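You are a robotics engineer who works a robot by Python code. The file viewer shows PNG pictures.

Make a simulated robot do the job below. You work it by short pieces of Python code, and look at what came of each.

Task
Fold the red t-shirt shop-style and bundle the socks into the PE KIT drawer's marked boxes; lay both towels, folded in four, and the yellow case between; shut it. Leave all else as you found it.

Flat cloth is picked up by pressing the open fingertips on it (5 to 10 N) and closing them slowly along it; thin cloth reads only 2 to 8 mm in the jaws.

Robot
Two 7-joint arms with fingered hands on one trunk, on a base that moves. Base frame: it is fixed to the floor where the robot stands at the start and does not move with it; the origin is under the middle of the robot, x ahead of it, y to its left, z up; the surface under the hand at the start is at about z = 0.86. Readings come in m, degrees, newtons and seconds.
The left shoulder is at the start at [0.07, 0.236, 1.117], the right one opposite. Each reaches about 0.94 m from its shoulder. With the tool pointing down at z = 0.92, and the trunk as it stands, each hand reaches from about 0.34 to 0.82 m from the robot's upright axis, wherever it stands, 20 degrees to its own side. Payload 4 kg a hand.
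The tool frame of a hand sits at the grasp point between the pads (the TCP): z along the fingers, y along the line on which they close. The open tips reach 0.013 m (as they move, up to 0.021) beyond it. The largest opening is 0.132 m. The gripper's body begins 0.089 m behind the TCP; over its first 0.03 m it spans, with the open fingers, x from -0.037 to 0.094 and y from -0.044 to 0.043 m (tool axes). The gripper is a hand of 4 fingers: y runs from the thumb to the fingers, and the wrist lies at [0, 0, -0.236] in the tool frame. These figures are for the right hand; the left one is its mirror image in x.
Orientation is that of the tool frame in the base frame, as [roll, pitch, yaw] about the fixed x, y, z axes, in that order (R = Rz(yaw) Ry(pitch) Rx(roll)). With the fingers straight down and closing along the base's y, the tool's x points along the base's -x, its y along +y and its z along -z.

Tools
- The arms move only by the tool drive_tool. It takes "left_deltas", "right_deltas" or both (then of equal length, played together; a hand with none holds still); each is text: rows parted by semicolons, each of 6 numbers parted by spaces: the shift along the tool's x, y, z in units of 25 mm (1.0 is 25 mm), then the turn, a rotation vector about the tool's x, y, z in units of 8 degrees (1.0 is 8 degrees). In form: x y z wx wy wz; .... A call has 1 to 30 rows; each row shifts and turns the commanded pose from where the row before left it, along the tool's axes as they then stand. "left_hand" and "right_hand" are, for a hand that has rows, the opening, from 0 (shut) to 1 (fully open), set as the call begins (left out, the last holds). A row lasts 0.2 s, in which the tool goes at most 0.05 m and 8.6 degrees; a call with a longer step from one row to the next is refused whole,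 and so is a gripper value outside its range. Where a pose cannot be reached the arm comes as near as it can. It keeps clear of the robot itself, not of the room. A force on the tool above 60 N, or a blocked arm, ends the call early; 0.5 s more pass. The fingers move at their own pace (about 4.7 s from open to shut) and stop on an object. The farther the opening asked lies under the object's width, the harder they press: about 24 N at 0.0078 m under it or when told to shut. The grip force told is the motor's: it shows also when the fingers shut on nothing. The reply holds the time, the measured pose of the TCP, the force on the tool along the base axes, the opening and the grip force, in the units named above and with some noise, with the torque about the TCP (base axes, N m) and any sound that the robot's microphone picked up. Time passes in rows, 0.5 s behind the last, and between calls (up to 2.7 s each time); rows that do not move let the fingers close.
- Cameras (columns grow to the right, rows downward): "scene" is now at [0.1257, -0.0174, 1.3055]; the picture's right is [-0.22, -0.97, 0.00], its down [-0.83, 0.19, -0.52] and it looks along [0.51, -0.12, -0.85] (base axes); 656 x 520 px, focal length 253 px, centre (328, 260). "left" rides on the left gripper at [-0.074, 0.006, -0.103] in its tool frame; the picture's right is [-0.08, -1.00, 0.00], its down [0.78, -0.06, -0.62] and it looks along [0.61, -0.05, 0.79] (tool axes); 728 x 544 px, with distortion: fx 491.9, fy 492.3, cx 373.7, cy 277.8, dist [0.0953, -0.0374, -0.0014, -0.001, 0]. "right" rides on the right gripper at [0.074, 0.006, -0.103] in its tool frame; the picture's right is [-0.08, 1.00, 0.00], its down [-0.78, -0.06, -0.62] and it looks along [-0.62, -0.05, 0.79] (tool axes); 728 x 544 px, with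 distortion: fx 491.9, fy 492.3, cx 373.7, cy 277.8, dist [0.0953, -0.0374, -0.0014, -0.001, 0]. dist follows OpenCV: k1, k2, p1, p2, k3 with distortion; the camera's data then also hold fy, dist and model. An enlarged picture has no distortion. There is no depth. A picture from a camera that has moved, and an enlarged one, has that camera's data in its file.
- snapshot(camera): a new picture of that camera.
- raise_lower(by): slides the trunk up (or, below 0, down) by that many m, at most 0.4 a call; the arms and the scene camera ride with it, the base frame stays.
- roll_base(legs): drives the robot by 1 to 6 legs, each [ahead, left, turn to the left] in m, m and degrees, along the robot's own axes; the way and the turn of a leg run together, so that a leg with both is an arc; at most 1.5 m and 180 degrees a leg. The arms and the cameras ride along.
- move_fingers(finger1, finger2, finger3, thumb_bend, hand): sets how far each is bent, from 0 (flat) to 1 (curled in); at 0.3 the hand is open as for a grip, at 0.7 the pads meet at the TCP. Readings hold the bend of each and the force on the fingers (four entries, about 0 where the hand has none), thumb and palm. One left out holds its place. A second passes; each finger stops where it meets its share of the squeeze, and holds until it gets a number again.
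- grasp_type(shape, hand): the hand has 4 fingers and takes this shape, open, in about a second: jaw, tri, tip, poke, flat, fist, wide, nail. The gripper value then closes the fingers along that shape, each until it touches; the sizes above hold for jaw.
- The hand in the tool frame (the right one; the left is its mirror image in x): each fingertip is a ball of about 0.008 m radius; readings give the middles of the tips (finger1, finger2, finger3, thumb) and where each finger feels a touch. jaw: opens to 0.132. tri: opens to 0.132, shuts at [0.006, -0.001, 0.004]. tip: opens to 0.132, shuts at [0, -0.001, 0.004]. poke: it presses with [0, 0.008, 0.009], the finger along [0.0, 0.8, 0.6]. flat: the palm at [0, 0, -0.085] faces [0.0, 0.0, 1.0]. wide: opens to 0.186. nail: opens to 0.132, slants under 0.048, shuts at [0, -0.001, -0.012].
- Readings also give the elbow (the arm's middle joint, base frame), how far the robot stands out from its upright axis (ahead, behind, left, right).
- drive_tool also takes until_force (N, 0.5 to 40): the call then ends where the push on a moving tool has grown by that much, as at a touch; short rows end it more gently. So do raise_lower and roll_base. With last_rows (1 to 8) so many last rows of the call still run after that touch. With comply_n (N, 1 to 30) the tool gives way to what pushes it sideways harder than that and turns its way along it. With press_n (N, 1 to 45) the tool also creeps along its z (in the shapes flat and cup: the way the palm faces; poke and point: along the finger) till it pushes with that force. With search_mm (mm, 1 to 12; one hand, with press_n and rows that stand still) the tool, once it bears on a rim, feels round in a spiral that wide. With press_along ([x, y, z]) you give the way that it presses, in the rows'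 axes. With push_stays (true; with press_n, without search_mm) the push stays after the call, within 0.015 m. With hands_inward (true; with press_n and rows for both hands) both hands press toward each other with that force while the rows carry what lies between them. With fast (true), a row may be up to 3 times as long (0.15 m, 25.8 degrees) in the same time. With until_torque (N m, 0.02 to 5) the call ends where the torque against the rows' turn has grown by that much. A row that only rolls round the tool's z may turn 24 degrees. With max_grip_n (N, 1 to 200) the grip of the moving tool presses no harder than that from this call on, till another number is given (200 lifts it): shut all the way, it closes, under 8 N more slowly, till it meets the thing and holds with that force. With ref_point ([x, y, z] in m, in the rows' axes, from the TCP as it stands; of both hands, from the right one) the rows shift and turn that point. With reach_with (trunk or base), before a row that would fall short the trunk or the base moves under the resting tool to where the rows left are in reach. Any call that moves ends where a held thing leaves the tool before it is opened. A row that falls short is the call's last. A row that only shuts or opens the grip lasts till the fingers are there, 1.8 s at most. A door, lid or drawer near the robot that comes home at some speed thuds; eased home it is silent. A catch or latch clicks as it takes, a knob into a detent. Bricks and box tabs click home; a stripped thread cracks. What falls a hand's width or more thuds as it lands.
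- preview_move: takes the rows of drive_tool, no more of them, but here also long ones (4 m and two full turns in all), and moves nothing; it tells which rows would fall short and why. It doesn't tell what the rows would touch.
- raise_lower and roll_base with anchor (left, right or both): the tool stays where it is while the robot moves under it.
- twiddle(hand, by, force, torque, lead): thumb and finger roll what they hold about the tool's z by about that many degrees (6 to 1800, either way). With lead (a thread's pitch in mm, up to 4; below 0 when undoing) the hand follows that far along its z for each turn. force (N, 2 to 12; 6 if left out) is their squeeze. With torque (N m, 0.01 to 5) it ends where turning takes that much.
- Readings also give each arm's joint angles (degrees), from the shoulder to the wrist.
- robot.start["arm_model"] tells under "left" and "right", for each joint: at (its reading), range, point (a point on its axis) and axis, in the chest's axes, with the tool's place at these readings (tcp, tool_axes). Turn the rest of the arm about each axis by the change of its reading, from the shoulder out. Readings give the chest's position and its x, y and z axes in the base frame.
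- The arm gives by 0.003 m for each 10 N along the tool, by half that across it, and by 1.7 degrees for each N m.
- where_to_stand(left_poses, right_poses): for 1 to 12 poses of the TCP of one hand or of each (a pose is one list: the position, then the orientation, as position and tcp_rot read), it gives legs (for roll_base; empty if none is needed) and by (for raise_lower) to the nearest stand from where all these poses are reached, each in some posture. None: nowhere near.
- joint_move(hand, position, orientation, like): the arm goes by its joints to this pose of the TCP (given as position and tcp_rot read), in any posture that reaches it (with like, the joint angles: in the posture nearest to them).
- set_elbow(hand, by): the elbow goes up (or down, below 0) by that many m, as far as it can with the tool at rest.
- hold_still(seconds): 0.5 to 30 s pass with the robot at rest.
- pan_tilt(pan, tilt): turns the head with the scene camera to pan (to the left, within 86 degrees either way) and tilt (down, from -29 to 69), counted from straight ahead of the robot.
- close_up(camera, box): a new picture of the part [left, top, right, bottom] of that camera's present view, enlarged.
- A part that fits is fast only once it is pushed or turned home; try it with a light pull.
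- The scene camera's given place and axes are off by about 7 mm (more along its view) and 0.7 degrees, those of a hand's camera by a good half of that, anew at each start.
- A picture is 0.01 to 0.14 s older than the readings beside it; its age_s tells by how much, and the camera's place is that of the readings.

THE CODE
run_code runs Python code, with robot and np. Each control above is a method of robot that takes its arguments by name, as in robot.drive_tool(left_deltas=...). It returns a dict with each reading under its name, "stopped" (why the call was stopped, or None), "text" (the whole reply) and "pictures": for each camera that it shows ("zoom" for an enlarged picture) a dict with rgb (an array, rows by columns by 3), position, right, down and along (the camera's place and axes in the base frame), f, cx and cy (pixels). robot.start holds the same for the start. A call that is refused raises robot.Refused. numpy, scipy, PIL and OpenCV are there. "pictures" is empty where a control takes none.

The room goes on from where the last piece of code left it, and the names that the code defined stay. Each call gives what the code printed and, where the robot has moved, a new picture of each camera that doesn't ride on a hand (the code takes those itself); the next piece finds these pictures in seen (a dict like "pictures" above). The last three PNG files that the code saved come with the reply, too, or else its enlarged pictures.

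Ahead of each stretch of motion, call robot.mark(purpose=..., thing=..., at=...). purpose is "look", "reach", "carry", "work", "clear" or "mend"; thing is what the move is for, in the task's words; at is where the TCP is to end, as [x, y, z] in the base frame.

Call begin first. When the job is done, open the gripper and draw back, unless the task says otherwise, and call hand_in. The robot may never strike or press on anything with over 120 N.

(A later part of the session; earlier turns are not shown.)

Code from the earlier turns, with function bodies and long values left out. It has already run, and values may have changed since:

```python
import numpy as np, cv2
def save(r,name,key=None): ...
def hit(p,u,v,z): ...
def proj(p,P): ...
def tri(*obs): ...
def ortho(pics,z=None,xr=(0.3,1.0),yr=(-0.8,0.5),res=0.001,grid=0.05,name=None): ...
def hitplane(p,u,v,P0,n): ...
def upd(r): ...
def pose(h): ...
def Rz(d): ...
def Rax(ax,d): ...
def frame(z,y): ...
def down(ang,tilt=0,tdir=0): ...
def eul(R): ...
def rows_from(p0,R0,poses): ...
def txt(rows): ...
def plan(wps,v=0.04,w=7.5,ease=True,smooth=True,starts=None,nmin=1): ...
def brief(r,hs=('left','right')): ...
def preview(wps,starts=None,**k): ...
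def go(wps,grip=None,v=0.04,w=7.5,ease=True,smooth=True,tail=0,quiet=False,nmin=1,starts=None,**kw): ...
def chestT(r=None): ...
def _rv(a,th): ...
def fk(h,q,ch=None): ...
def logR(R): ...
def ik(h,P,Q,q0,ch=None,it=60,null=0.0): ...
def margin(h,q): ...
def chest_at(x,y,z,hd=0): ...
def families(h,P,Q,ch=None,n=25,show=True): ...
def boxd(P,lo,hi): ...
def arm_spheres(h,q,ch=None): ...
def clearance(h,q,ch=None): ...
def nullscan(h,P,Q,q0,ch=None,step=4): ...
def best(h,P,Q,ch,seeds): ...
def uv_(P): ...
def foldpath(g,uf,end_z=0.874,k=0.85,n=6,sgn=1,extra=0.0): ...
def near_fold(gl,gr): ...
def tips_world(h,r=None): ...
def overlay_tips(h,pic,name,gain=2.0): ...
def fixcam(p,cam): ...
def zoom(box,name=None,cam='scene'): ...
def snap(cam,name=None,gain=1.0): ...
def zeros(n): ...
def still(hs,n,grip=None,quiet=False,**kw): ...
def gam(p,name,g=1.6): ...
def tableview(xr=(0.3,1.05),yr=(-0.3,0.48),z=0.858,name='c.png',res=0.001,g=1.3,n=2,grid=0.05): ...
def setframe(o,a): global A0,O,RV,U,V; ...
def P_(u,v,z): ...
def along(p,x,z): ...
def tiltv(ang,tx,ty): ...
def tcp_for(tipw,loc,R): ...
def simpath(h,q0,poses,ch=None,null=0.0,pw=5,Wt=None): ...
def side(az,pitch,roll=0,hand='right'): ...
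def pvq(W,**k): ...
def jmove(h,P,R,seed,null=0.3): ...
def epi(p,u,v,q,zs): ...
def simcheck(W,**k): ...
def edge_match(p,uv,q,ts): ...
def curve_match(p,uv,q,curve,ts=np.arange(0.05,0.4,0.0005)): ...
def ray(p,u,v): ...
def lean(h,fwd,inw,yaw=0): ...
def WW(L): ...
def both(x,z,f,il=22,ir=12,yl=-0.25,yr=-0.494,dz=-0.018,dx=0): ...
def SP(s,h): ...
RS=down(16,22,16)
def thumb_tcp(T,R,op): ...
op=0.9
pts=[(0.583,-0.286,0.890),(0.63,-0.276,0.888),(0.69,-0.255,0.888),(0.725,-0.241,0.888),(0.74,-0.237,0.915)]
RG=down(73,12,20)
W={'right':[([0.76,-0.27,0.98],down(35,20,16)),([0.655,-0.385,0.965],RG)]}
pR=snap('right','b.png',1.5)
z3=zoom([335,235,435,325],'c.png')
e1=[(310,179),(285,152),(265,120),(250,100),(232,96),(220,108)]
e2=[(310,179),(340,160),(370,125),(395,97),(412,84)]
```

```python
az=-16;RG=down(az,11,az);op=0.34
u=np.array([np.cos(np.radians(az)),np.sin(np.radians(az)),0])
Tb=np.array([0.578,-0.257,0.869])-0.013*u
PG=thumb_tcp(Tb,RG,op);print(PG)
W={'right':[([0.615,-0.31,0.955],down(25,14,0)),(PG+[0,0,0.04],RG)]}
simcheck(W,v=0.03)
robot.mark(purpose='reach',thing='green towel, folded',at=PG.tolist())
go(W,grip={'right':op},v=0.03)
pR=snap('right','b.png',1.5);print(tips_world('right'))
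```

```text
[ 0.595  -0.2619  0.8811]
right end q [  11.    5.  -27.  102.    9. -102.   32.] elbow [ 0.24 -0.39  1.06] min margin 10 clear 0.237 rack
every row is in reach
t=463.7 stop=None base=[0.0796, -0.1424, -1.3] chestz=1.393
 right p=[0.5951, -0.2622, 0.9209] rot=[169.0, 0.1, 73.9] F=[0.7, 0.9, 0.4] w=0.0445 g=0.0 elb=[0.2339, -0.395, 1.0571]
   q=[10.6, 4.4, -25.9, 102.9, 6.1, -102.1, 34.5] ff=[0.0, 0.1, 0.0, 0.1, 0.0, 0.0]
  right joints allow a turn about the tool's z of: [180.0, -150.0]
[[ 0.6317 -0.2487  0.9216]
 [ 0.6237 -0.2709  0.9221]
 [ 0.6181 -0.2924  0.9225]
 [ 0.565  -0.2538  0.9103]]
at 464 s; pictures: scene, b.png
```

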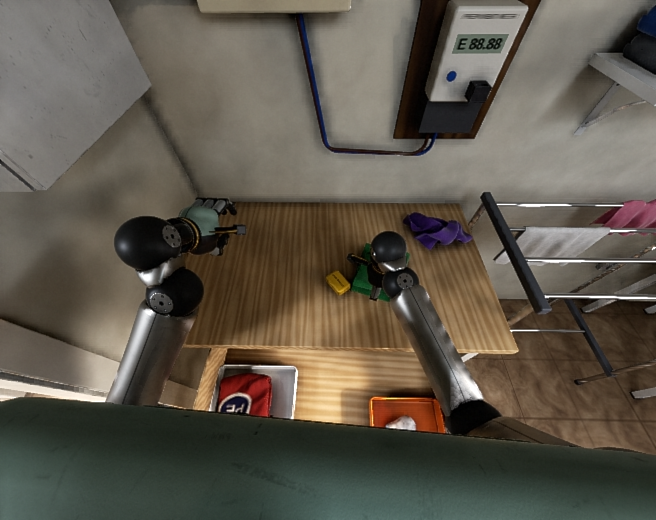

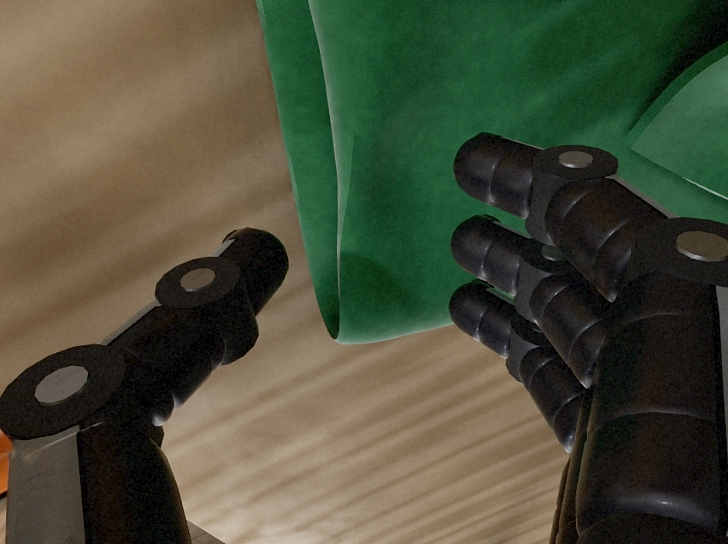

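```python
E=[hit(pR,*uv,0.865) for uv in ((260,15),(285,160),(300,230))];print(np.round(E,4),np.round(hit(pR,333,140,0.888),4))
off=np.mean([(e-Tb)@u for e in E[1:]]);print('edge ahead of thumb centre',off)
PG2=PG+u*(off-0.013)
go({'right':[(PG2+[0,0,0.006],RG)]},v=0.02,quiet=True)
still(['right'],5,press_n=7)
print(tips_world('right'))
still(['right'],8,grip=0,press_n=7)
pR=snap('right','b.png',1.5);print(tips_world('right'))
```

```text
[[ 0.5931 -0.2111  0.865 ]
 [ 0.5801 -0.2509  0.865 ]
 [ 0.5727 -0.2772  0.865 ]] [ 0.5983 -0.2418  0.888 ]
edge ahead of thumb centre 0.013424656183062631
t=466.1 stop=None base=[0.0796, -0.1424, -1.4] chestz=1.393
 right p=[0.5967, -0.2617, 0.881] rot=[168.8, 0.1, 74.0] F=[-0.2, 0.5, 4.4] w=0.0445 g=0.0 elb=[0.2271, -0.394, 1.0549]
   q=[9.3, 4.4, -26.3, 97.8, 6.3, -95.7, 34.6] ff=[0.1, 0.0, 0.0, 0.0, 0.5, 0.0]
  left_mean force: [-0.28, 3.6, -0.17] | right_mean force: [-0.24, 0.38, 2.52] | right_touch: [-, -, -, [0.0017, -0.036, 0.0143]] | right joints allow a turn about the tool's z of: [190.0, -270.0]
[[ 0.6318 -0.248   0.8824]
 [ 0.6253 -0.2703  0.8823]
 [ 0.6198 -0.2918  0.8827]
 [ 0.5666 -0.2534  0.8703]]
t=469.7 stop=None base=[0.0796, -0.1424, -1.3] chestz=1.393
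 right p=[0.5986, -0.2624, 0.8831] rot=[168.5, -0.1, 74.0] F=[3.0, 0.1, 7.9] w=0.0060 g=24.3 elb=[0.227, -0.395, 1.0549]
   q=[9.4, 4.4, -26.2, 98.0, 6.3, -95.7, 34.5] ff=[0.0, 0.0, 0.0, 0.0, 0.0, 0.0]
  left_mean force: [-0.27, 3.6, -0.13] | right_mean force: [3.07, 0.06, 7.85] | right joints allow a turn about the tool's z of: [190.0, -270.0]
[[ 0.6168 -0.243   0.8802]
 [ 0.616  -0.2671  0.8805]
 [ 0.604  -0.2879  0.8804]
 [ 0.5915 -0.2612  0.8776]]
at 470 s; pictures: scene, b.png
```

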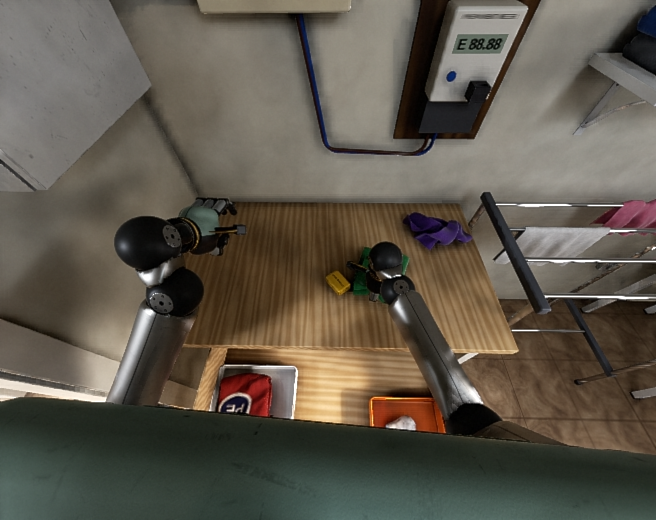

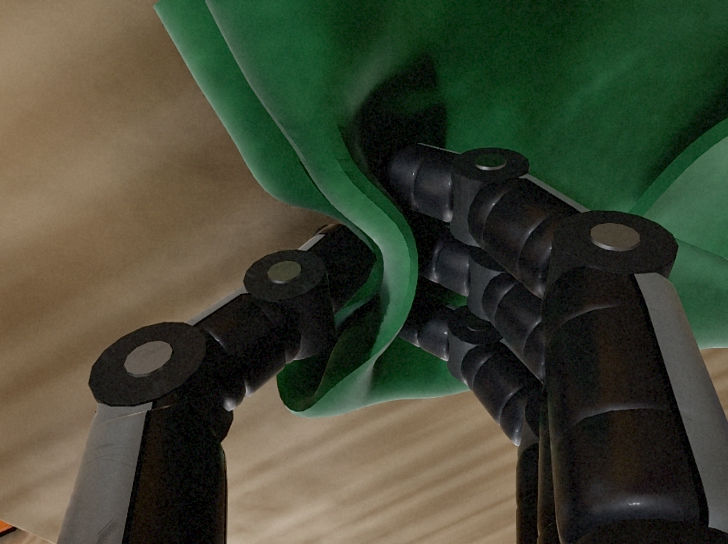

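```python
r=upd(robot.move_fingers(finger1=0.65,finger3=0.65,finger2=0.8,thumb_bend=0.8,hand='right'))
W={'right':[([0.62,-0.268,0.945],down(az,18,az)),([0.67,-0.283,1.03],down(-10,28,-10)),([0.665,-0.28,1.10],down(0,34,0))]}
simcheck(W,v=0.025)
robot.mark(purpose='carry',thing='green towel, folded',at=[0.665,-0.28,1.10])
go(W,v=0.025,tail=1)
pR=snap('right','b.png',1.5);z3=zoom([335,175,455,305],'c.png');gam(z3,'c.png',1.6)
```

```text
right end q [  18.    6.  -21.  118.    2. -102.   19.] elbow [ 0.28 -0.4   1.07] min margin 13 clear 0.288 rack
every row is in reach
t=473.2 stop=None base=[0.0796, -0.1424, -1.3] chestz=1.393
 right p=[0.6669, -0.2801, 1.0975] rot=[146.1, 0.0, 90.1] F=[0.5, 0.6, -0.7] w=0.0179 g=0.0 elb=[0.277, -0.4061, 1.073]
   q=[18.0, 5.6, -20.9, 118.9, 0.6, -101.7, 19.9] ff=[0.1, 0.0, 0.0, 0.0, 0.0, 0.0]
  right joints allow a turn about the tool's z of: [180.0, -130.0]
at 474 s; pictures: scene, b.png, c.png
```

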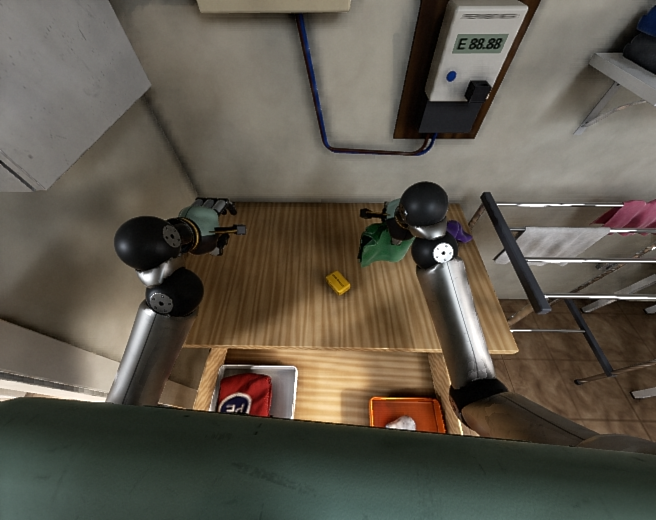

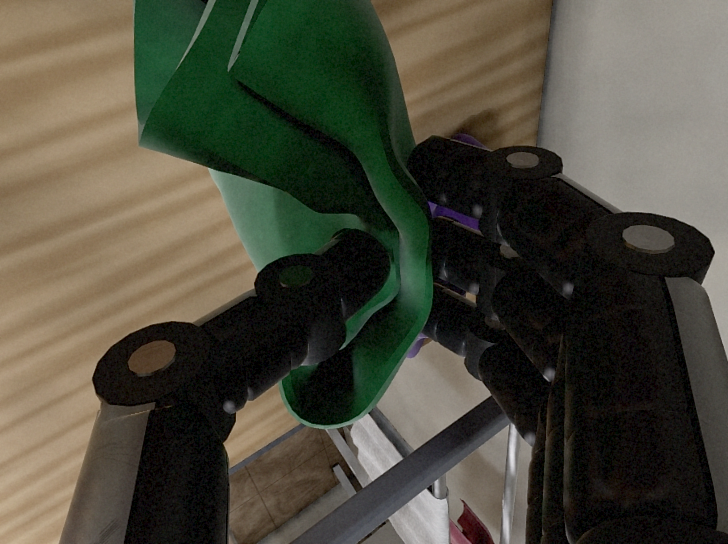

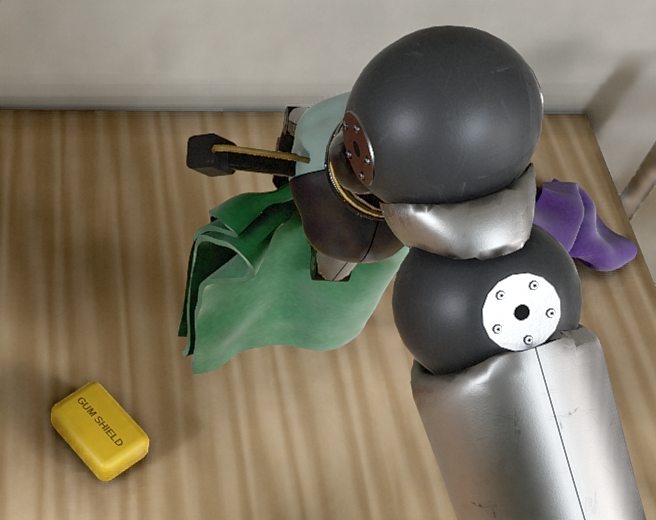

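```python
z3=zoom([350,215,400,275],'c.png');gam(z3,'c.png',1.8)
pR=snap('right','b.png',2.0)
```

```text
at 476 s; pictures: c.png, b.png
```

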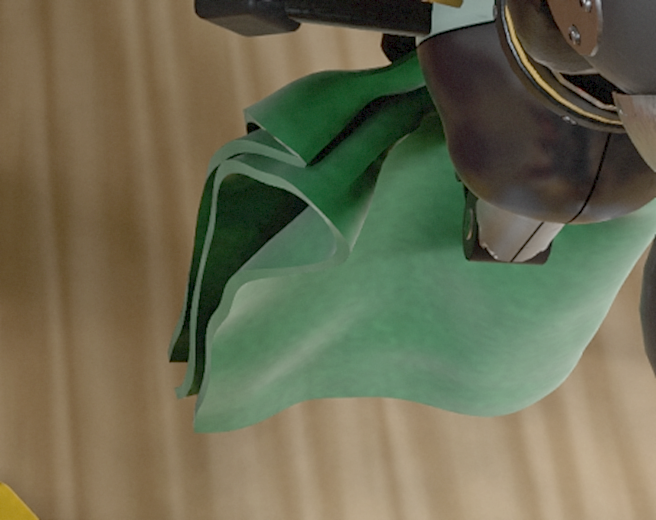

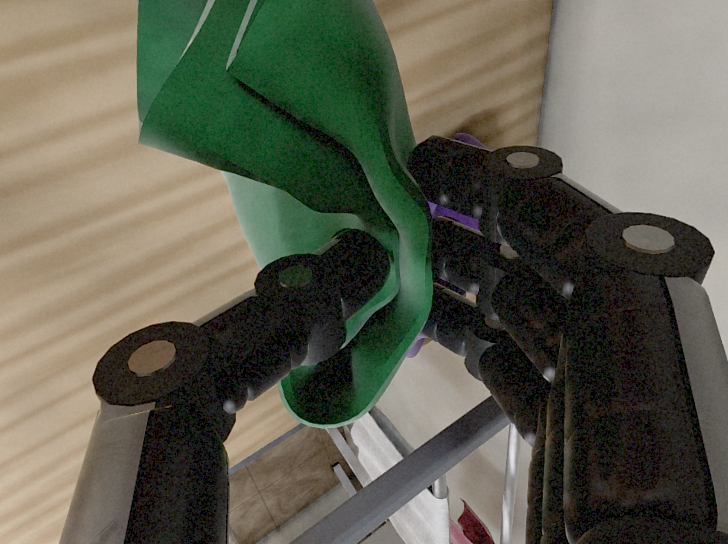

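```python
robot.mark(purpose='carry',thing='green towel, folded',at=[0.39,-0.15,1.0])
r=upd(robot.roll_base(legs=[[-0.27,0.085,0]]));brief(r,['right','left'])
tv=tableview((0.0,0.5),(-0.55,0.3),z=0.70,name='a.png',res=0.0012)
z3=zoom([240,260,480,440],'c.png');gam(z3,'c.png',1.4)
```

```text
t=478.9 stop=None base=[-0.1874, -0.0506, -1.5] chestz=1.393
 right p=[0.3993, -0.1907, 1.0968] rot=[146.1, 0.0, 89.8] F=[0.6, 0.4, -0.5] w=0.0179 g=0.1 elb=[0.0099, -0.3151, 1.073]
   q=[18.0, 5.7, -21.0, 118.9, 0.6, -101.6, 20.0] ff=[0.1, 0.0, 0.0, 0.1, 0.0, 0.0]
 left p=[0.3324, 0.2089, 1.1565] rot=[130.8, -0.2, 90.1] F=[0.2, 3.8, -0.1] w=0.0390 g=0.0 elb=[-0.071, 0.3029, 1.0691]
   q=[1.4, 21.6, -12.8, 144.0, 43.9, -94.6, -18.5] ff=[0.0, 0.0, 0.0, 0.0, 0.0, 0.0]
at 480 s; pictures: scene, a.png, c.png
```

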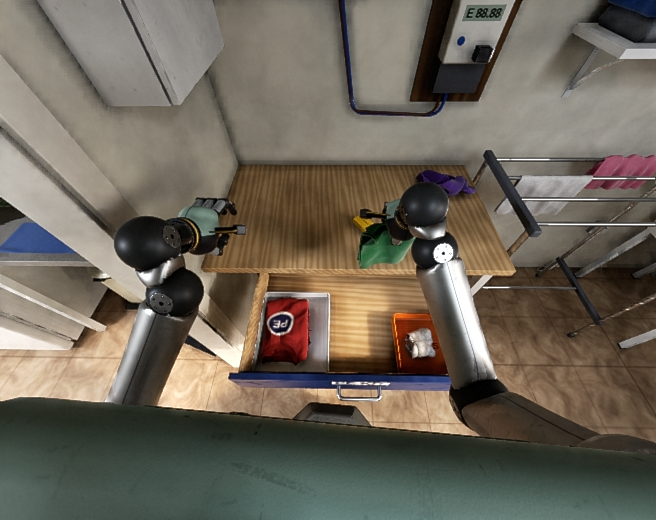

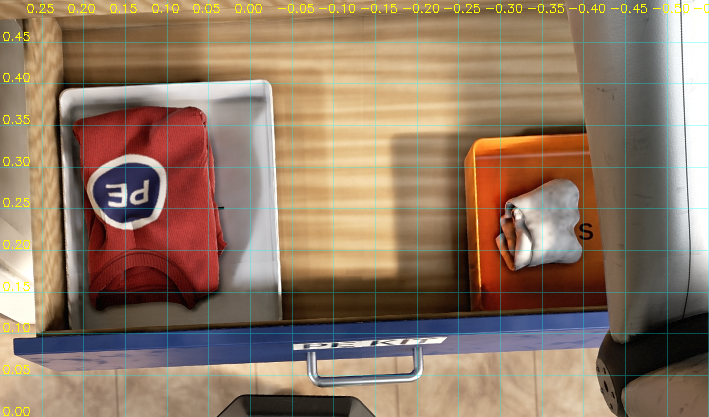

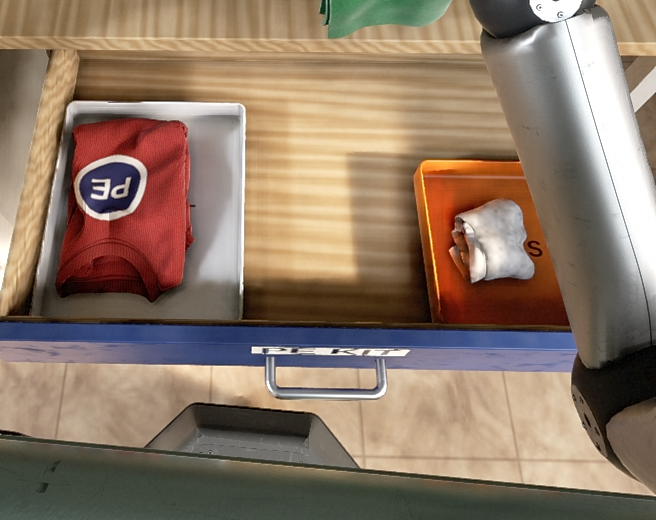

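```python
a=2.7
W={'right':[([0.385,-0.145,1.0],down(a,30,a)),([0.385,-0.138,0.895],down(a,24,a)),([0.335,-0.141,0.868],down(a,22,a)),([0.275,-0.144,0.815],down(a,22,a)),([0.235,-0.146,0.765],down(a,22,a))]}
simcheck(W,v=0.022)
robot.mark(purpose='carry',thing='green towel, folded',at=[0.21,-0.147,0.73])
go(W,v=0.022)
pR=snap('right','b.png',1.5);z3=zoom([300,260,440,400],'c.png');gam(z3,'c.png',1.4)
```

```text
right end q [ -4.  18. -43.  98.  11. -66.  32.] elbow [-0.13 -0.37  1.06] min margin 15 clear 0.423 cab
every row is in reach
t=486.6 stop=None base=[-0.1873, -0.0507, -1.5] chestz=1.393
 right p=[0.2351, -0.1467, 0.7655] rot=[157.8, -0.1, 92.4] F=[0.9, 0.7, -0.3] w=0.0179 g=0.1 elb=[-0.1261, -0.3761, 1.0561]
   q=[-3.7, 18.2, -44.1, 98.5, 11.9, -66.1, 32.1] ff=[0.0, 0.0, 0.0, 0.1, 0.1, 0.0]
  right joints allow a turn about the tool's z of: [90.0, -340.0]
at 487 s; pictures: scene, b.png, c.png
```

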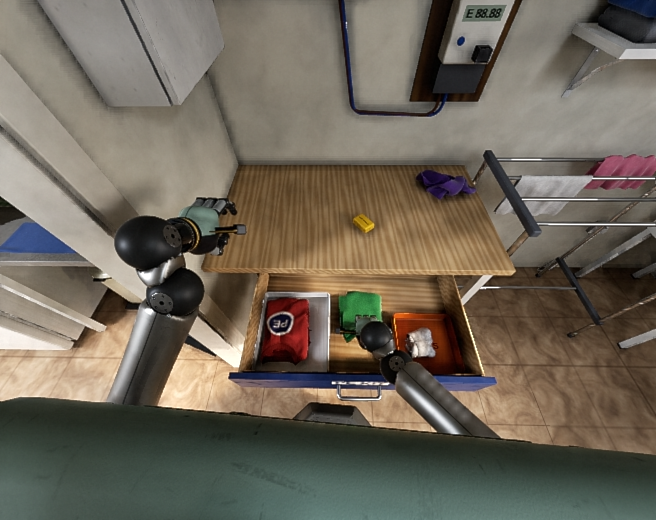

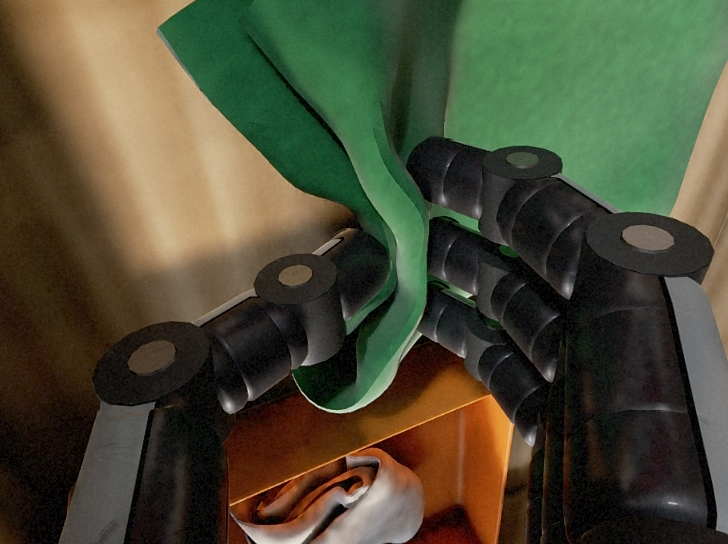

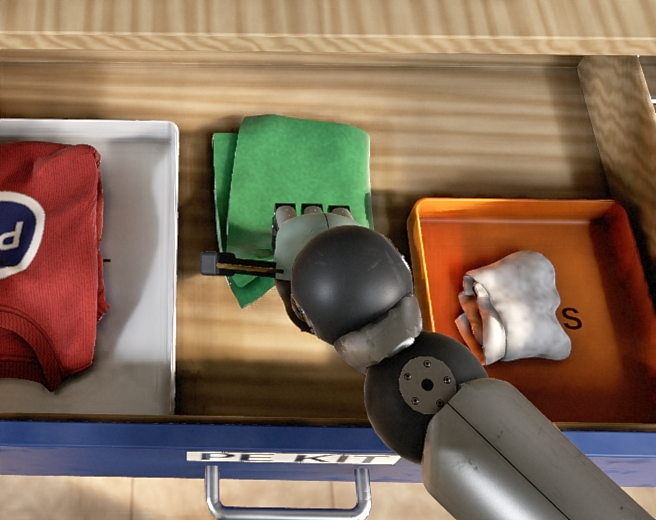

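```python
W={'right':[([0.215,-0.145,0.742],down(a,23,a)),([0.203,-0.145,0.724],down(a,24,a))]}
go(W,v=0.012,until_force=3)
pR=snap('right','b.png',1.5);z3=zoom([325,280,395,350],'c.png');gam(z3,'c.png',1.4);print(tips_world('right'))
```

```text
t=489.2 stop=None base=[-0.1873, -0.0507, -1.5] chestz=1.393
 right p=[0.2026, -0.1447, 0.7243] rot=[156.4, 0.0, 92.9] F=[1.3, 0.6, 1.9] w=0.0177 g=0.1 elb=[-0.1349, -0.386, 1.059]
   q=[-4.8, 20.2, -50.6, 93.9, 17.2, -58.2, 33.8] ff=[0.0, 0.0, 0.0, 0.0, 0.0, 0.0]
  right joints allow a turn about the tool's z of: [90.0, -340.0]
[[ 0.2217 -0.1204  0.7264]
 [ 0.2235 -0.1437  0.7272]
 [ 0.2227 -0.1666  0.7258]
 [ 0.1983 -0.1443  0.7226]]
at 489 s; pictures: scene, b.png, c.png
```

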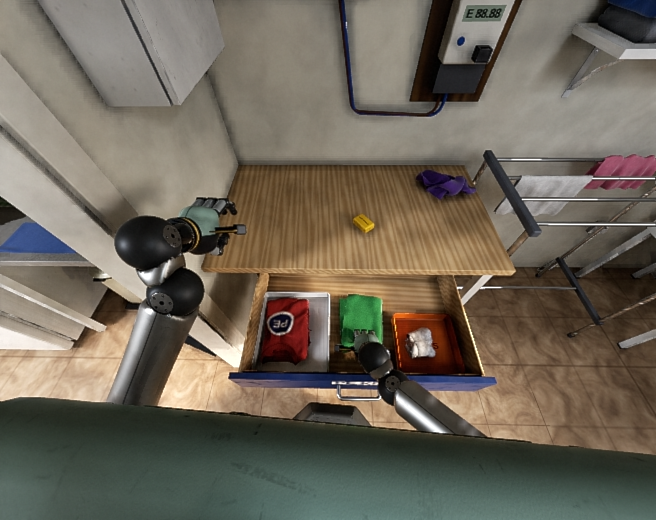

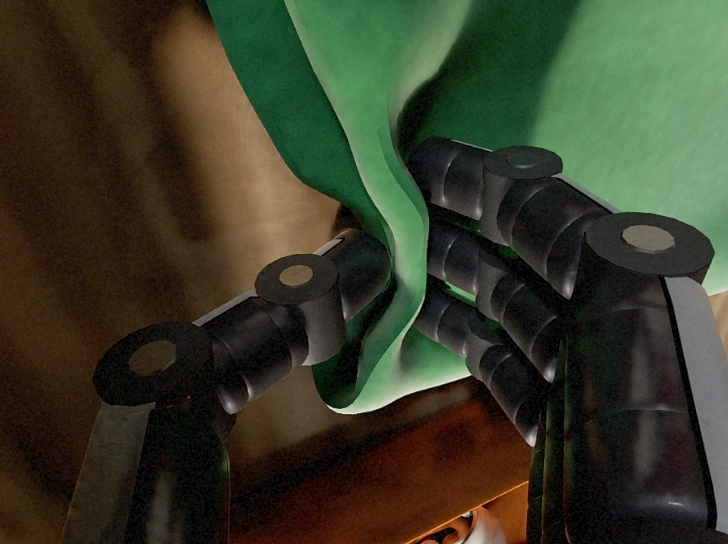

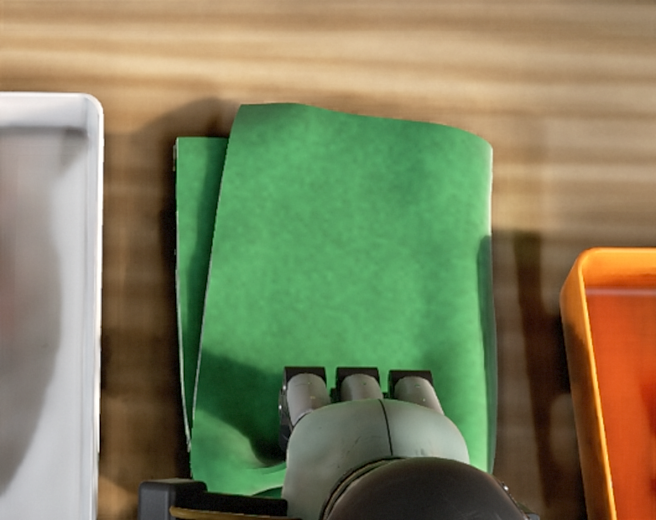

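```python
robot.mark(purpose='clear',thing='green towel, folded',at=[0.25,-0.14,0.85])
still(['right'],1,grip=0.28,quiet=True)
W={'right':[([0.19,-0.145,0.731],down(a,16,a)),([0.168,-0.146,0.735],down(a,8,a)),([0.175,-0.146,0.77],down(a,8,a)),([0.28,-0.13,0.83],down(a,14,a))]}
simcheck(W,v=0.02)
go(W,v=0.02)
pR=snap('right','b.png',1.5);z3=zoom([325,280,395,360],'c.png');gam(z3,'c.png',1.4)
```

```text
right end q [  2.   7. -30.  99.  -4. -84.  31.] elbow [-0.09 -0.31  1.05] min margin 30 clear 0.427 frame
every row is in reach
t=493.1 stop=None base=[-0.1873, -0.0507, -1.5] chestz=1.393
 right p=[0.2793, -0.1297, 0.8284] rot=[165.9, 0.2, 92.9] F=[0.4, 0.8, 0.2] w=0.0380 g=0.1 elb=[-0.0901, -0.3172, 1.0481]
   q=[1.5, 7.3, -31.7, 99.4, -1.5, -84.3, 29.7] ff=[0.1, 0.0, 0.0, 0.1, 0.0, 0.0]
  right joints allow a turn about the tool's z of: [150.0, -350.0]
at 493 s; pictures: scene, b.png, c.png
```

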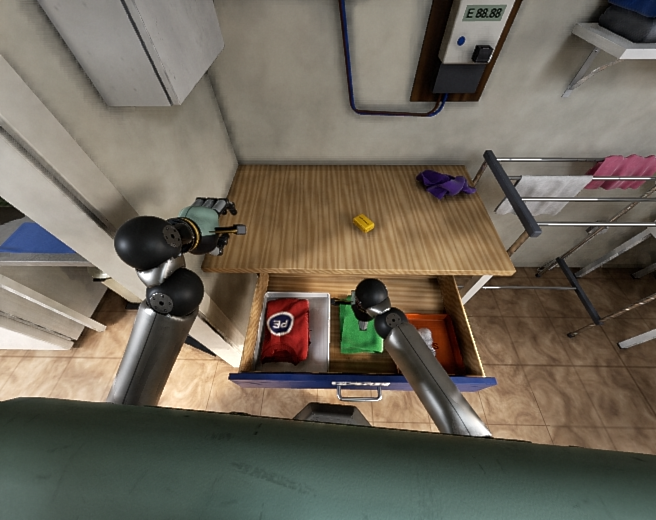

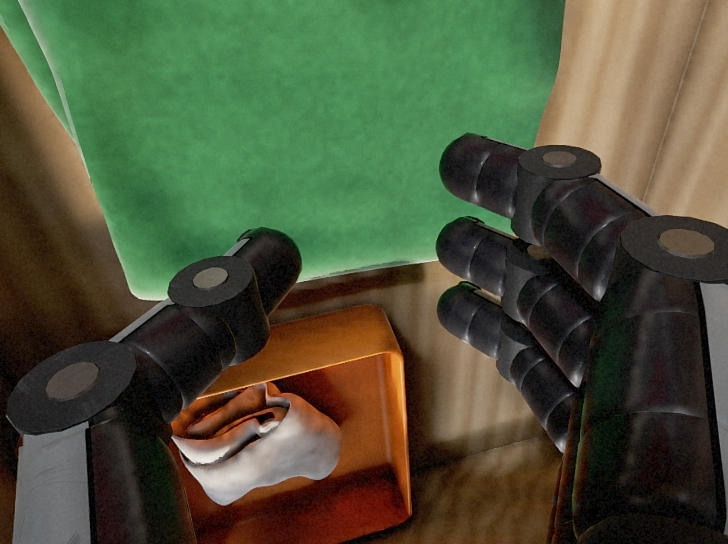

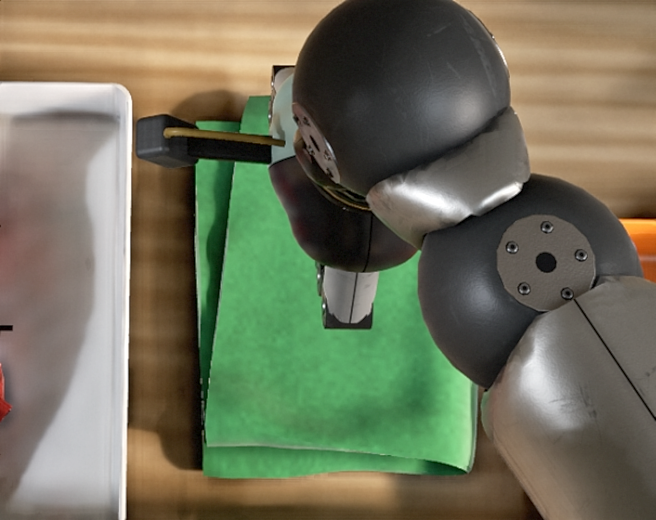

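```python
RV=down(0,42,0)
W={'right':[([0.30,-0.15,0.93],down(0,25,0)),([0.44,-0.20,1.05],RV)]}
simcheck(W,v=0.035)
robot.mark(purpose='reach',thing='purple towel',at=[0.72,-0.48,1.05])
go(W,grip={'right':0.7},v=0.035,quiet=True)
z3=zoom([325,280,395,365],'a.png');gam(z3,'a.png',1.4);zg=z3
r=upd(robot.roll_base(legs=[[0.28,-0.27,0]]));brief(r,['right','left'])
pR=snap('right','b.png',1.8);z2=zoom([340,195,440,270],'c.png');gam(z2,'c.png',1.8)
```

```text
right end q [ 15.  11. -23. 112.  -2. -82.  26.] elbow [-0.01 -0.35  1.07] min margin 25 clear 0.429 frame
every row is in reach
t=498.4 stop=None base=[0.0684, -0.3289, -2.2] chestz=1.393
 right p=[0.6943, -0.4866, 1.0498] rot=[138.1, 0.1, 89.3] F=[0.8, 0.5, -0.1] w=0.0884 g=0.1 elb=[0.244, -0.6309, 1.0701]
   q=[15.2, 11.9, -23.6, 112.5, -0.6, -82.8, 25.7] ff=[0.0, 0.0, 0.0, 0.1, 0.0, 0.0]
 left p=[0.5931, -0.0765, 1.1564] rot=[130.8, -0.2, 89.4] F=[-0.4, 3.7, 0.1] w=0.0390 g=0.1 elb=[0.19, 0.0241, 1.069]
   q=[1.4, 21.6, -12.8, 144.0, 43.9, -94.6, -18.5] ff=[0.1, 0.0, 0.0, 0.1, 0.1, 0.0]
at 498 s; pictures: scene, a.png, b.png, c.png
```

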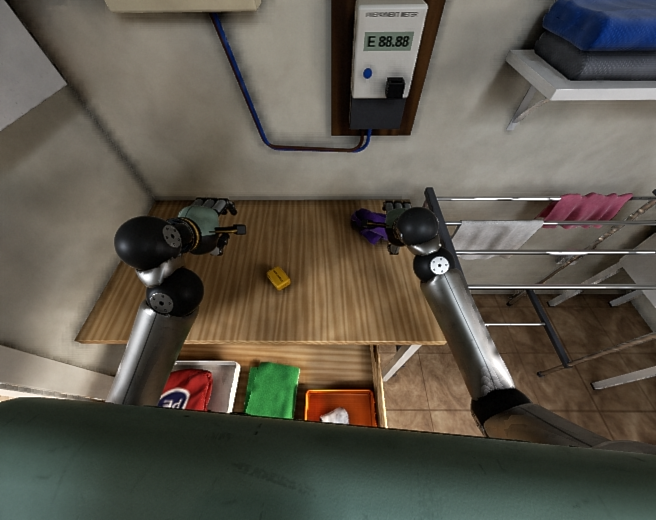

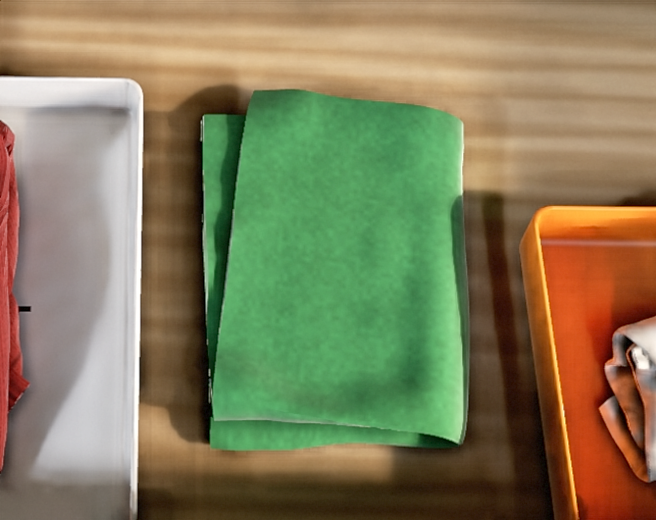

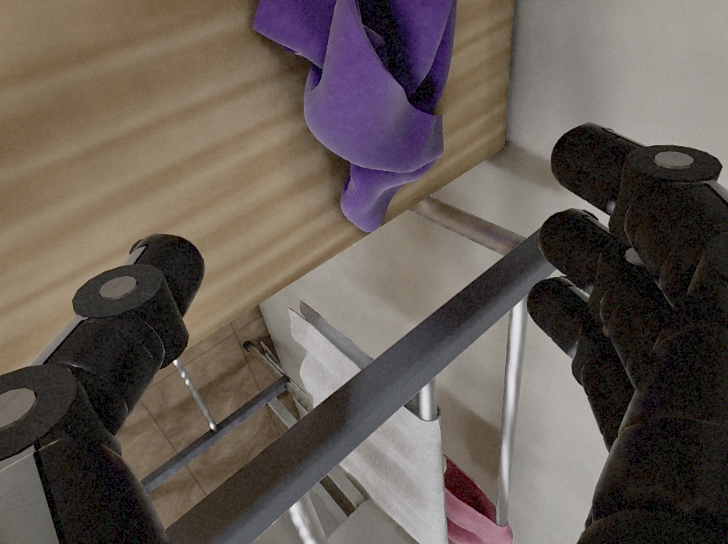

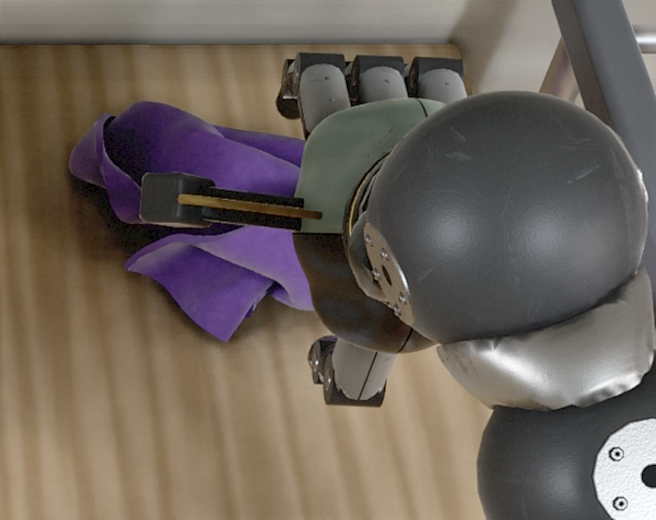

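```python
z1=zoom([230,0,490,240],'b.png','right');gam(z1,'b.png',2.0)
print(tri((pR,254,31),(z2,227,341)))
print(tri((pR,283,52),(z2,250,315)),tri((pR,303,54),(z2,272,288)))
for tl in (4,8):print(pvq({'right':[([0.77,-0.467,0.93],down(8,12,8)),([0.795,-0.464,0.877],down(8,tl,8))]}))
```

```text
(array([ 0.7725, -0.4677,  0.8722]), [0.0012, 0.0012])
(array([ 0.7767, -0.4769,  0.8901]), [0.0004, 0.0004]) (array([ 0.7851, -0.4829,  0.8995]), [0.0047, 0.0047])
right hand would fall short: row 7 (row 7: the arm is stretched; short by 0.003 m and 0.0 degrees; the last pose is in reach with the trunk moved by -0.05 m; with reach_with the robot looks for a place from which the rows are in r
every row is in reach
at 498 s; pictures: scene, b.png
```

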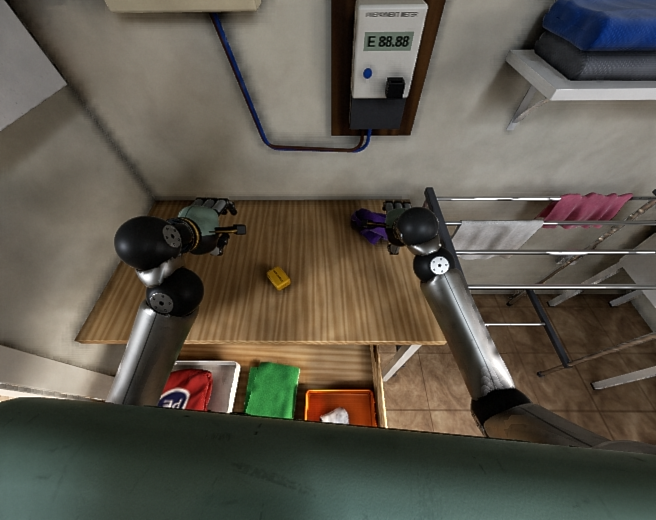

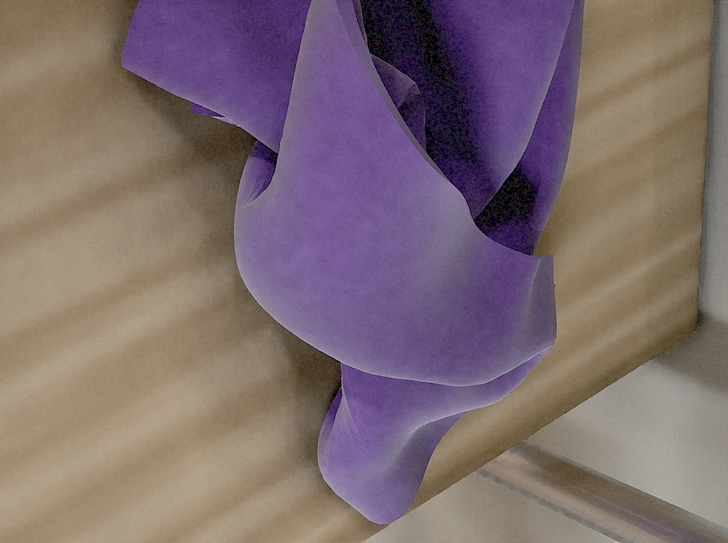

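```python
pR0=pR
RA=down(8,24,8)
W={'right':[([0.755,-0.47,0.925],RA)]}
simcheck(W,v=0.03)
robot.mark(purpose='reach',thing='purple towel, first corner',at=[0.785,-0.466,0.885])
go(W,grip={'right':0.3},v=0.025,tail=2)
pR=snap('right','b.png',1.8);z2=zoom([340,195,440,270],'c.png');gam(z2,'c.png',1.8)
```

```text
right end q [ 26.  -2. -11.  76. -12. -78.  14.] elbow [ 0.31 -0.55  1.1 ] min margin 21 clear 0.135 rack
every row is in reach
t=500.6 stop=None base=[0.0684, -0.3289, -2.2] chestz=1.393
 right p=[0.7544, -0.4692, 0.9252] rot=[156.0, 0.1, 97.9] F=[0.6, 0.6, 0.2] w=0.0393 g=0.1 elb=[0.3079, -0.5541, 1.0941]
   q=[25.7, -2.2, -11.2, 77.3, -10.7, -78.6, 12.6] ff=[0.0, 0.0, 0.0, 0.0, 0.1, 0.0]
  left_mean force: [-0.69, 4.04, 0.0] | right_mean force: [0.66, 0.7, 0.16] | right joints allow a turn about the tool's z of: [90.0, -320.0]
at 501 s; pictures: scene, b.png, c.png
```

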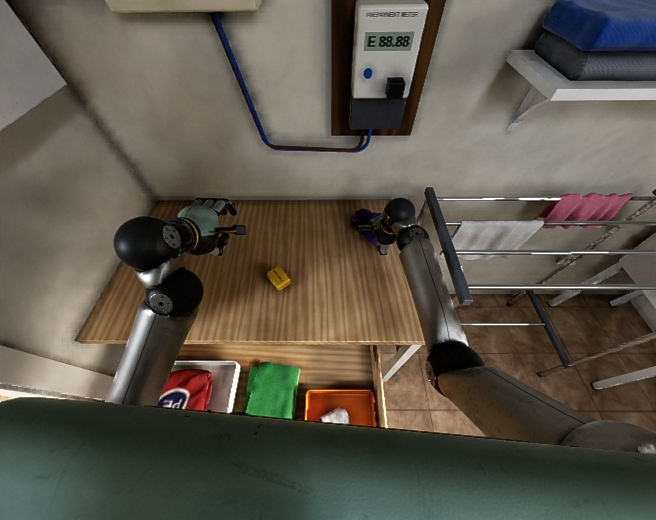

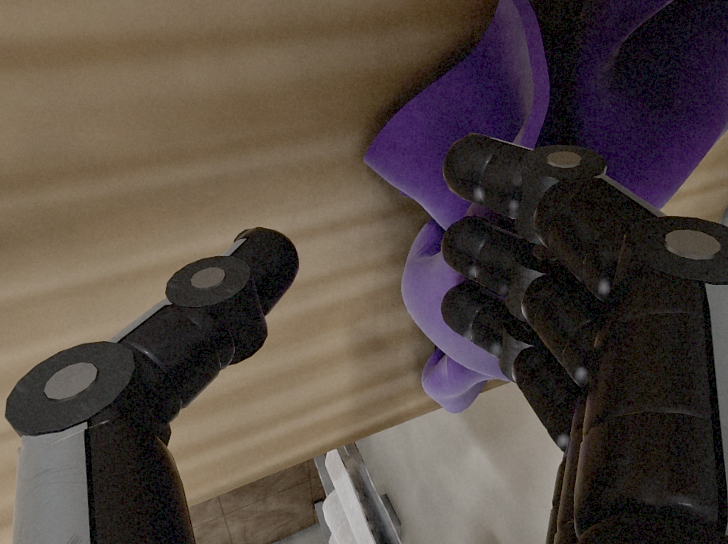

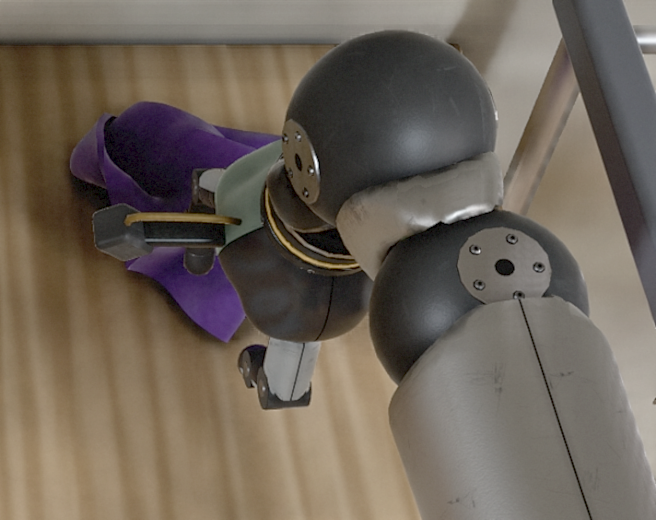

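```python
print(tri((pR,364,158),(pR0,254,31)),tri((pR,364,158),(z2,227,341)))
c0=[(254,31),(283,48),(303,56),(322,68)]
for uv in [(385,177),(410,195),(432,215),(445,228)]:print(uv,curve_match(pR,uv,pR0,c0,ts=np.arange(0.1,0.3,0.0005)))
c1=[(227,341),(190,318),(160,285),(128,266)]
for uv in [(385,124),(420,90),(460,62),(490,25)]:print(uv,curve_match(pR,uv,z2,c1,ts=np.arange(0.1,0.3,0.0005)))
print(tips_world('right'))
```

```text
(array([ 0.7872, -0.4748,  0.8454]), [0.0003, 0.0003]) (array([ 0.7791, -0.4672,  0.8633]), [0.0002, 0.0002])
(385, 177) (array([ 0.7935, -0.4808,  0.8523]), np.float64(0.4250332063257244))
(410, 195) (array([ 0.8029, -0.4877,  0.8577]), np.float64(0.12653504015796788))
(432, 215) (array([ 0.808 , -0.4926,  0.8682]), np.float64(0.11056902601911593))
(445, 228) (array([ 0.811 , -0.4959,  0.8744]), np.float64(0.678871185104734))
(385, 124) (array([ 0.7818, -0.4519,  0.8731]), np.float64(0.27863406318703937))
(420, 90) (array([ 0.8045, -0.4474,  0.8544]), np.float64(0.09931662277158021))
(460, 62) (array([ 0.8531, -0.4503,  0.8051]), np.float64(0.05579365664079804))
(490, 25) (array([ 0.8356, -0.4282,  0.8477]), np.float64(0.09846019569173232))
[[ 0.7788 -0.443   0.9321]
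 [ 0.7816 -0.4654  0.9323]
 [ 0.7847 -0.4881  0.9318]
 [ 0.7297 -0.4725  0.9093]]
at 501 s; pictures: none, as the robot has not moved
```

```python
RA=down(8,7,8);op=0.24
PA=thumb_tcp([0.7675,-0.4665,0.869],RA,op);print(PA)
W={'right':[(PA+[-0.006,0,0.02],down(8,12,8)),(PA+[0,0,0.005],RA)]}
simcheck(W,v=0.02)
go(W,grip={'right':op},v=0.015)
still(['right'],5,press_n=6)
pR=snap('right','a.png',1.8);print(tips_world('right'))
still(['right'],8,grip=0,press_n=6)
pR=snap('right','b.png',1.8);print(tips_world('right'))
```

```text
[ 0.7922 -0.463   0.8781]
right end q [ 52.  -7.  -9.  28.  -9. -73.  10.] elbow [ 0.42 -0.53  1.21] min margin 16 clear 0.140 rack
every row is in reach
t=502.1 stop=None base=[0.0683, -0.3289, -2.2] chestz=1.393
 right p=[0.7942, -0.4612, 0.8875] rot=[172.6, 0.1, 98.1] F=[-0.7, 1.7, 7.4] w=0.0325 g=0.1 elb=[0.416, -0.529, 1.199]
   q=[50.7, -7.2, -9.0, 31.9, -8.5, -75.2, 9.5] ff=[0.1, 0.0, 0.0, 0.0, 0.0, 0.0]
  right joints allow a turn about the tool's z of: [200.0, -200.0]
t=503.6 stop=None base=[0.0684, -0.3289, -2.2] chestz=1.393
 right p=[0.7934, -0.4616, 0.8882] rot=[172.7, 0.2, 98.1] F=[-1.8, 1.1, 6.9] w=0.0325 g=0.1 elb=[0.4153, -0.5299, 1.1981]
   q=[50.3, -7.1, -9.0, 32.6, -8.6, -75.7, 9.6] ff=[0.1, 0.0, 0.1, 0.0, 0.1, 0.0]
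  left_mean force: [-0.6, 3.81, -0.14] | right_mean force: [-1.81, 1.35, 7.2] | right joints allow a turn about the tool's z of: [200.0, -210.0]
[[ 0.8151 -0.4355  0.8872]
 [ 0.8173 -0.4588  0.8867]
 [ 0.82   -0.4811  0.8868]
 [ 0.7693 -0.4649  0.8826]]
t=508.2 stop=None base=[0.0684, -0.3289, -2.2] chestz=1.393
 right p=[0.7939, -0.4617, 0.884] rot=[172.9, 0.0, 98.1] F=[-1.1, 0.4, 4.8] w=0.0000 g=24.1 elb=[0.4179, -0.5292, 1.202]
   q=[51.2, -7.3, -8.8, 30.5, -8.4, -74.6, 9.3] ff=[0.0, 0.1, 0.0, 0.0, 0.0, 0.1]
  left_mean force: [-0.47, 3.83, -0.26] | right_mean force: [-1.1, 0.46, 4.73] | right joints allow a turn about the tool's z of: [200.0, -200.0]
[[ 0.7792 -0.4409  0.8834]
 [ 0.805  -0.4604  0.8775]
 [ 0.7893 -0.4861  0.8838]
 [ 0.7939 -0.4613  0.8819]]
at 508 s; pictures: scene, a.png, b.png
```

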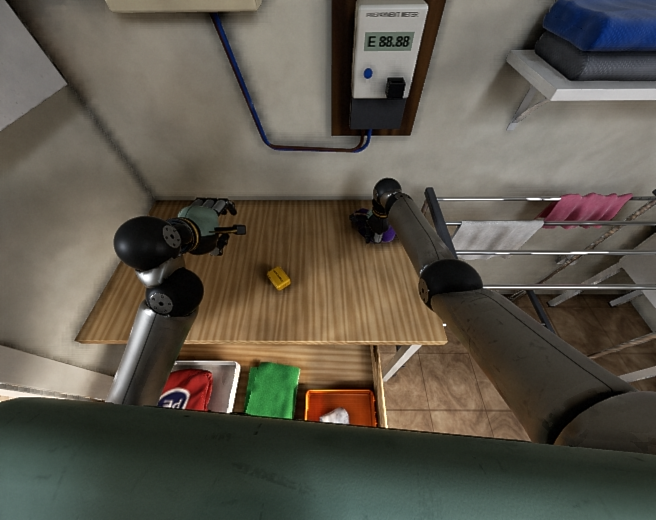

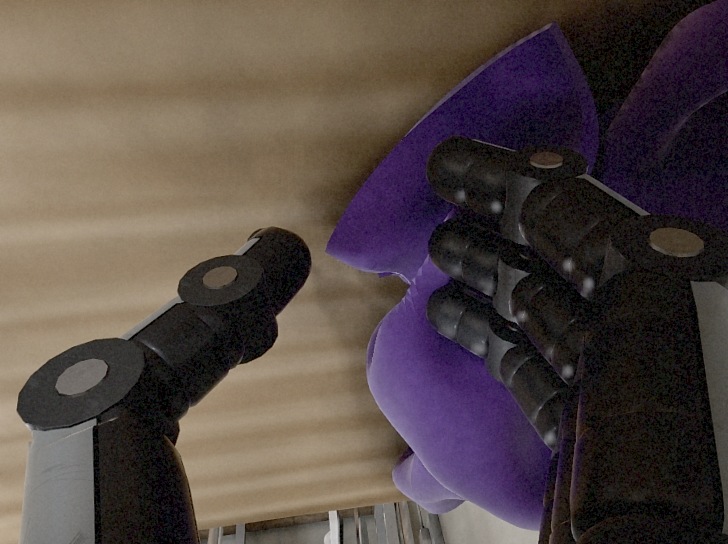

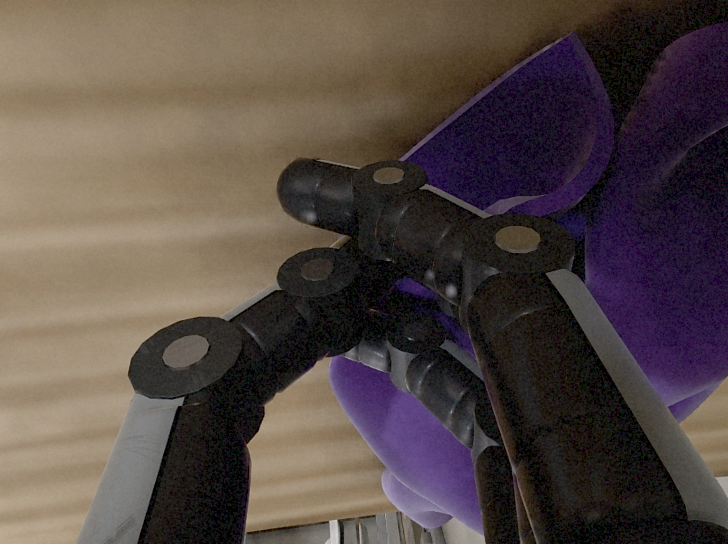

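```python
robot.mark(purpose='mend',thing='purple towel, first corner',at=[0.765,-0.455,0.905])
still(['right'],1,grip=0.22,quiet=True)
go({'right':[([0.785,-0.46,0.90],down(14,8,8)),([0.755,-0.462,0.91],down(20,8,8))]},v=0.015)
pR=snap('right','b.png',1.8);z2=zoom([335,200,415,265],'c.png');gam(z2,'c.png',1.8)
```

```text
t=513.5 stop=None base=[0.0684, -0.3289, -2.2] chestz=1.393
 right p=[0.7544, -0.463, 0.9072] rot=[172.0, 1.5, 110.0] F=[0.4, 0.7, 0.3] w=0.0291 g=0.1 elb=[0.3678, -0.5391, 1.141]
   q=[38.1, -5.4, -7.9, 57.0, -18.1, -87.1, 5.5] ff=[0.1, 0.0, 0.0, 0.0, 0.1, 0.0]
  right joints allow a turn about the tool's z of: [170.0, -310.0]
at 514 s; pictures: scene, b.png, c.png
```

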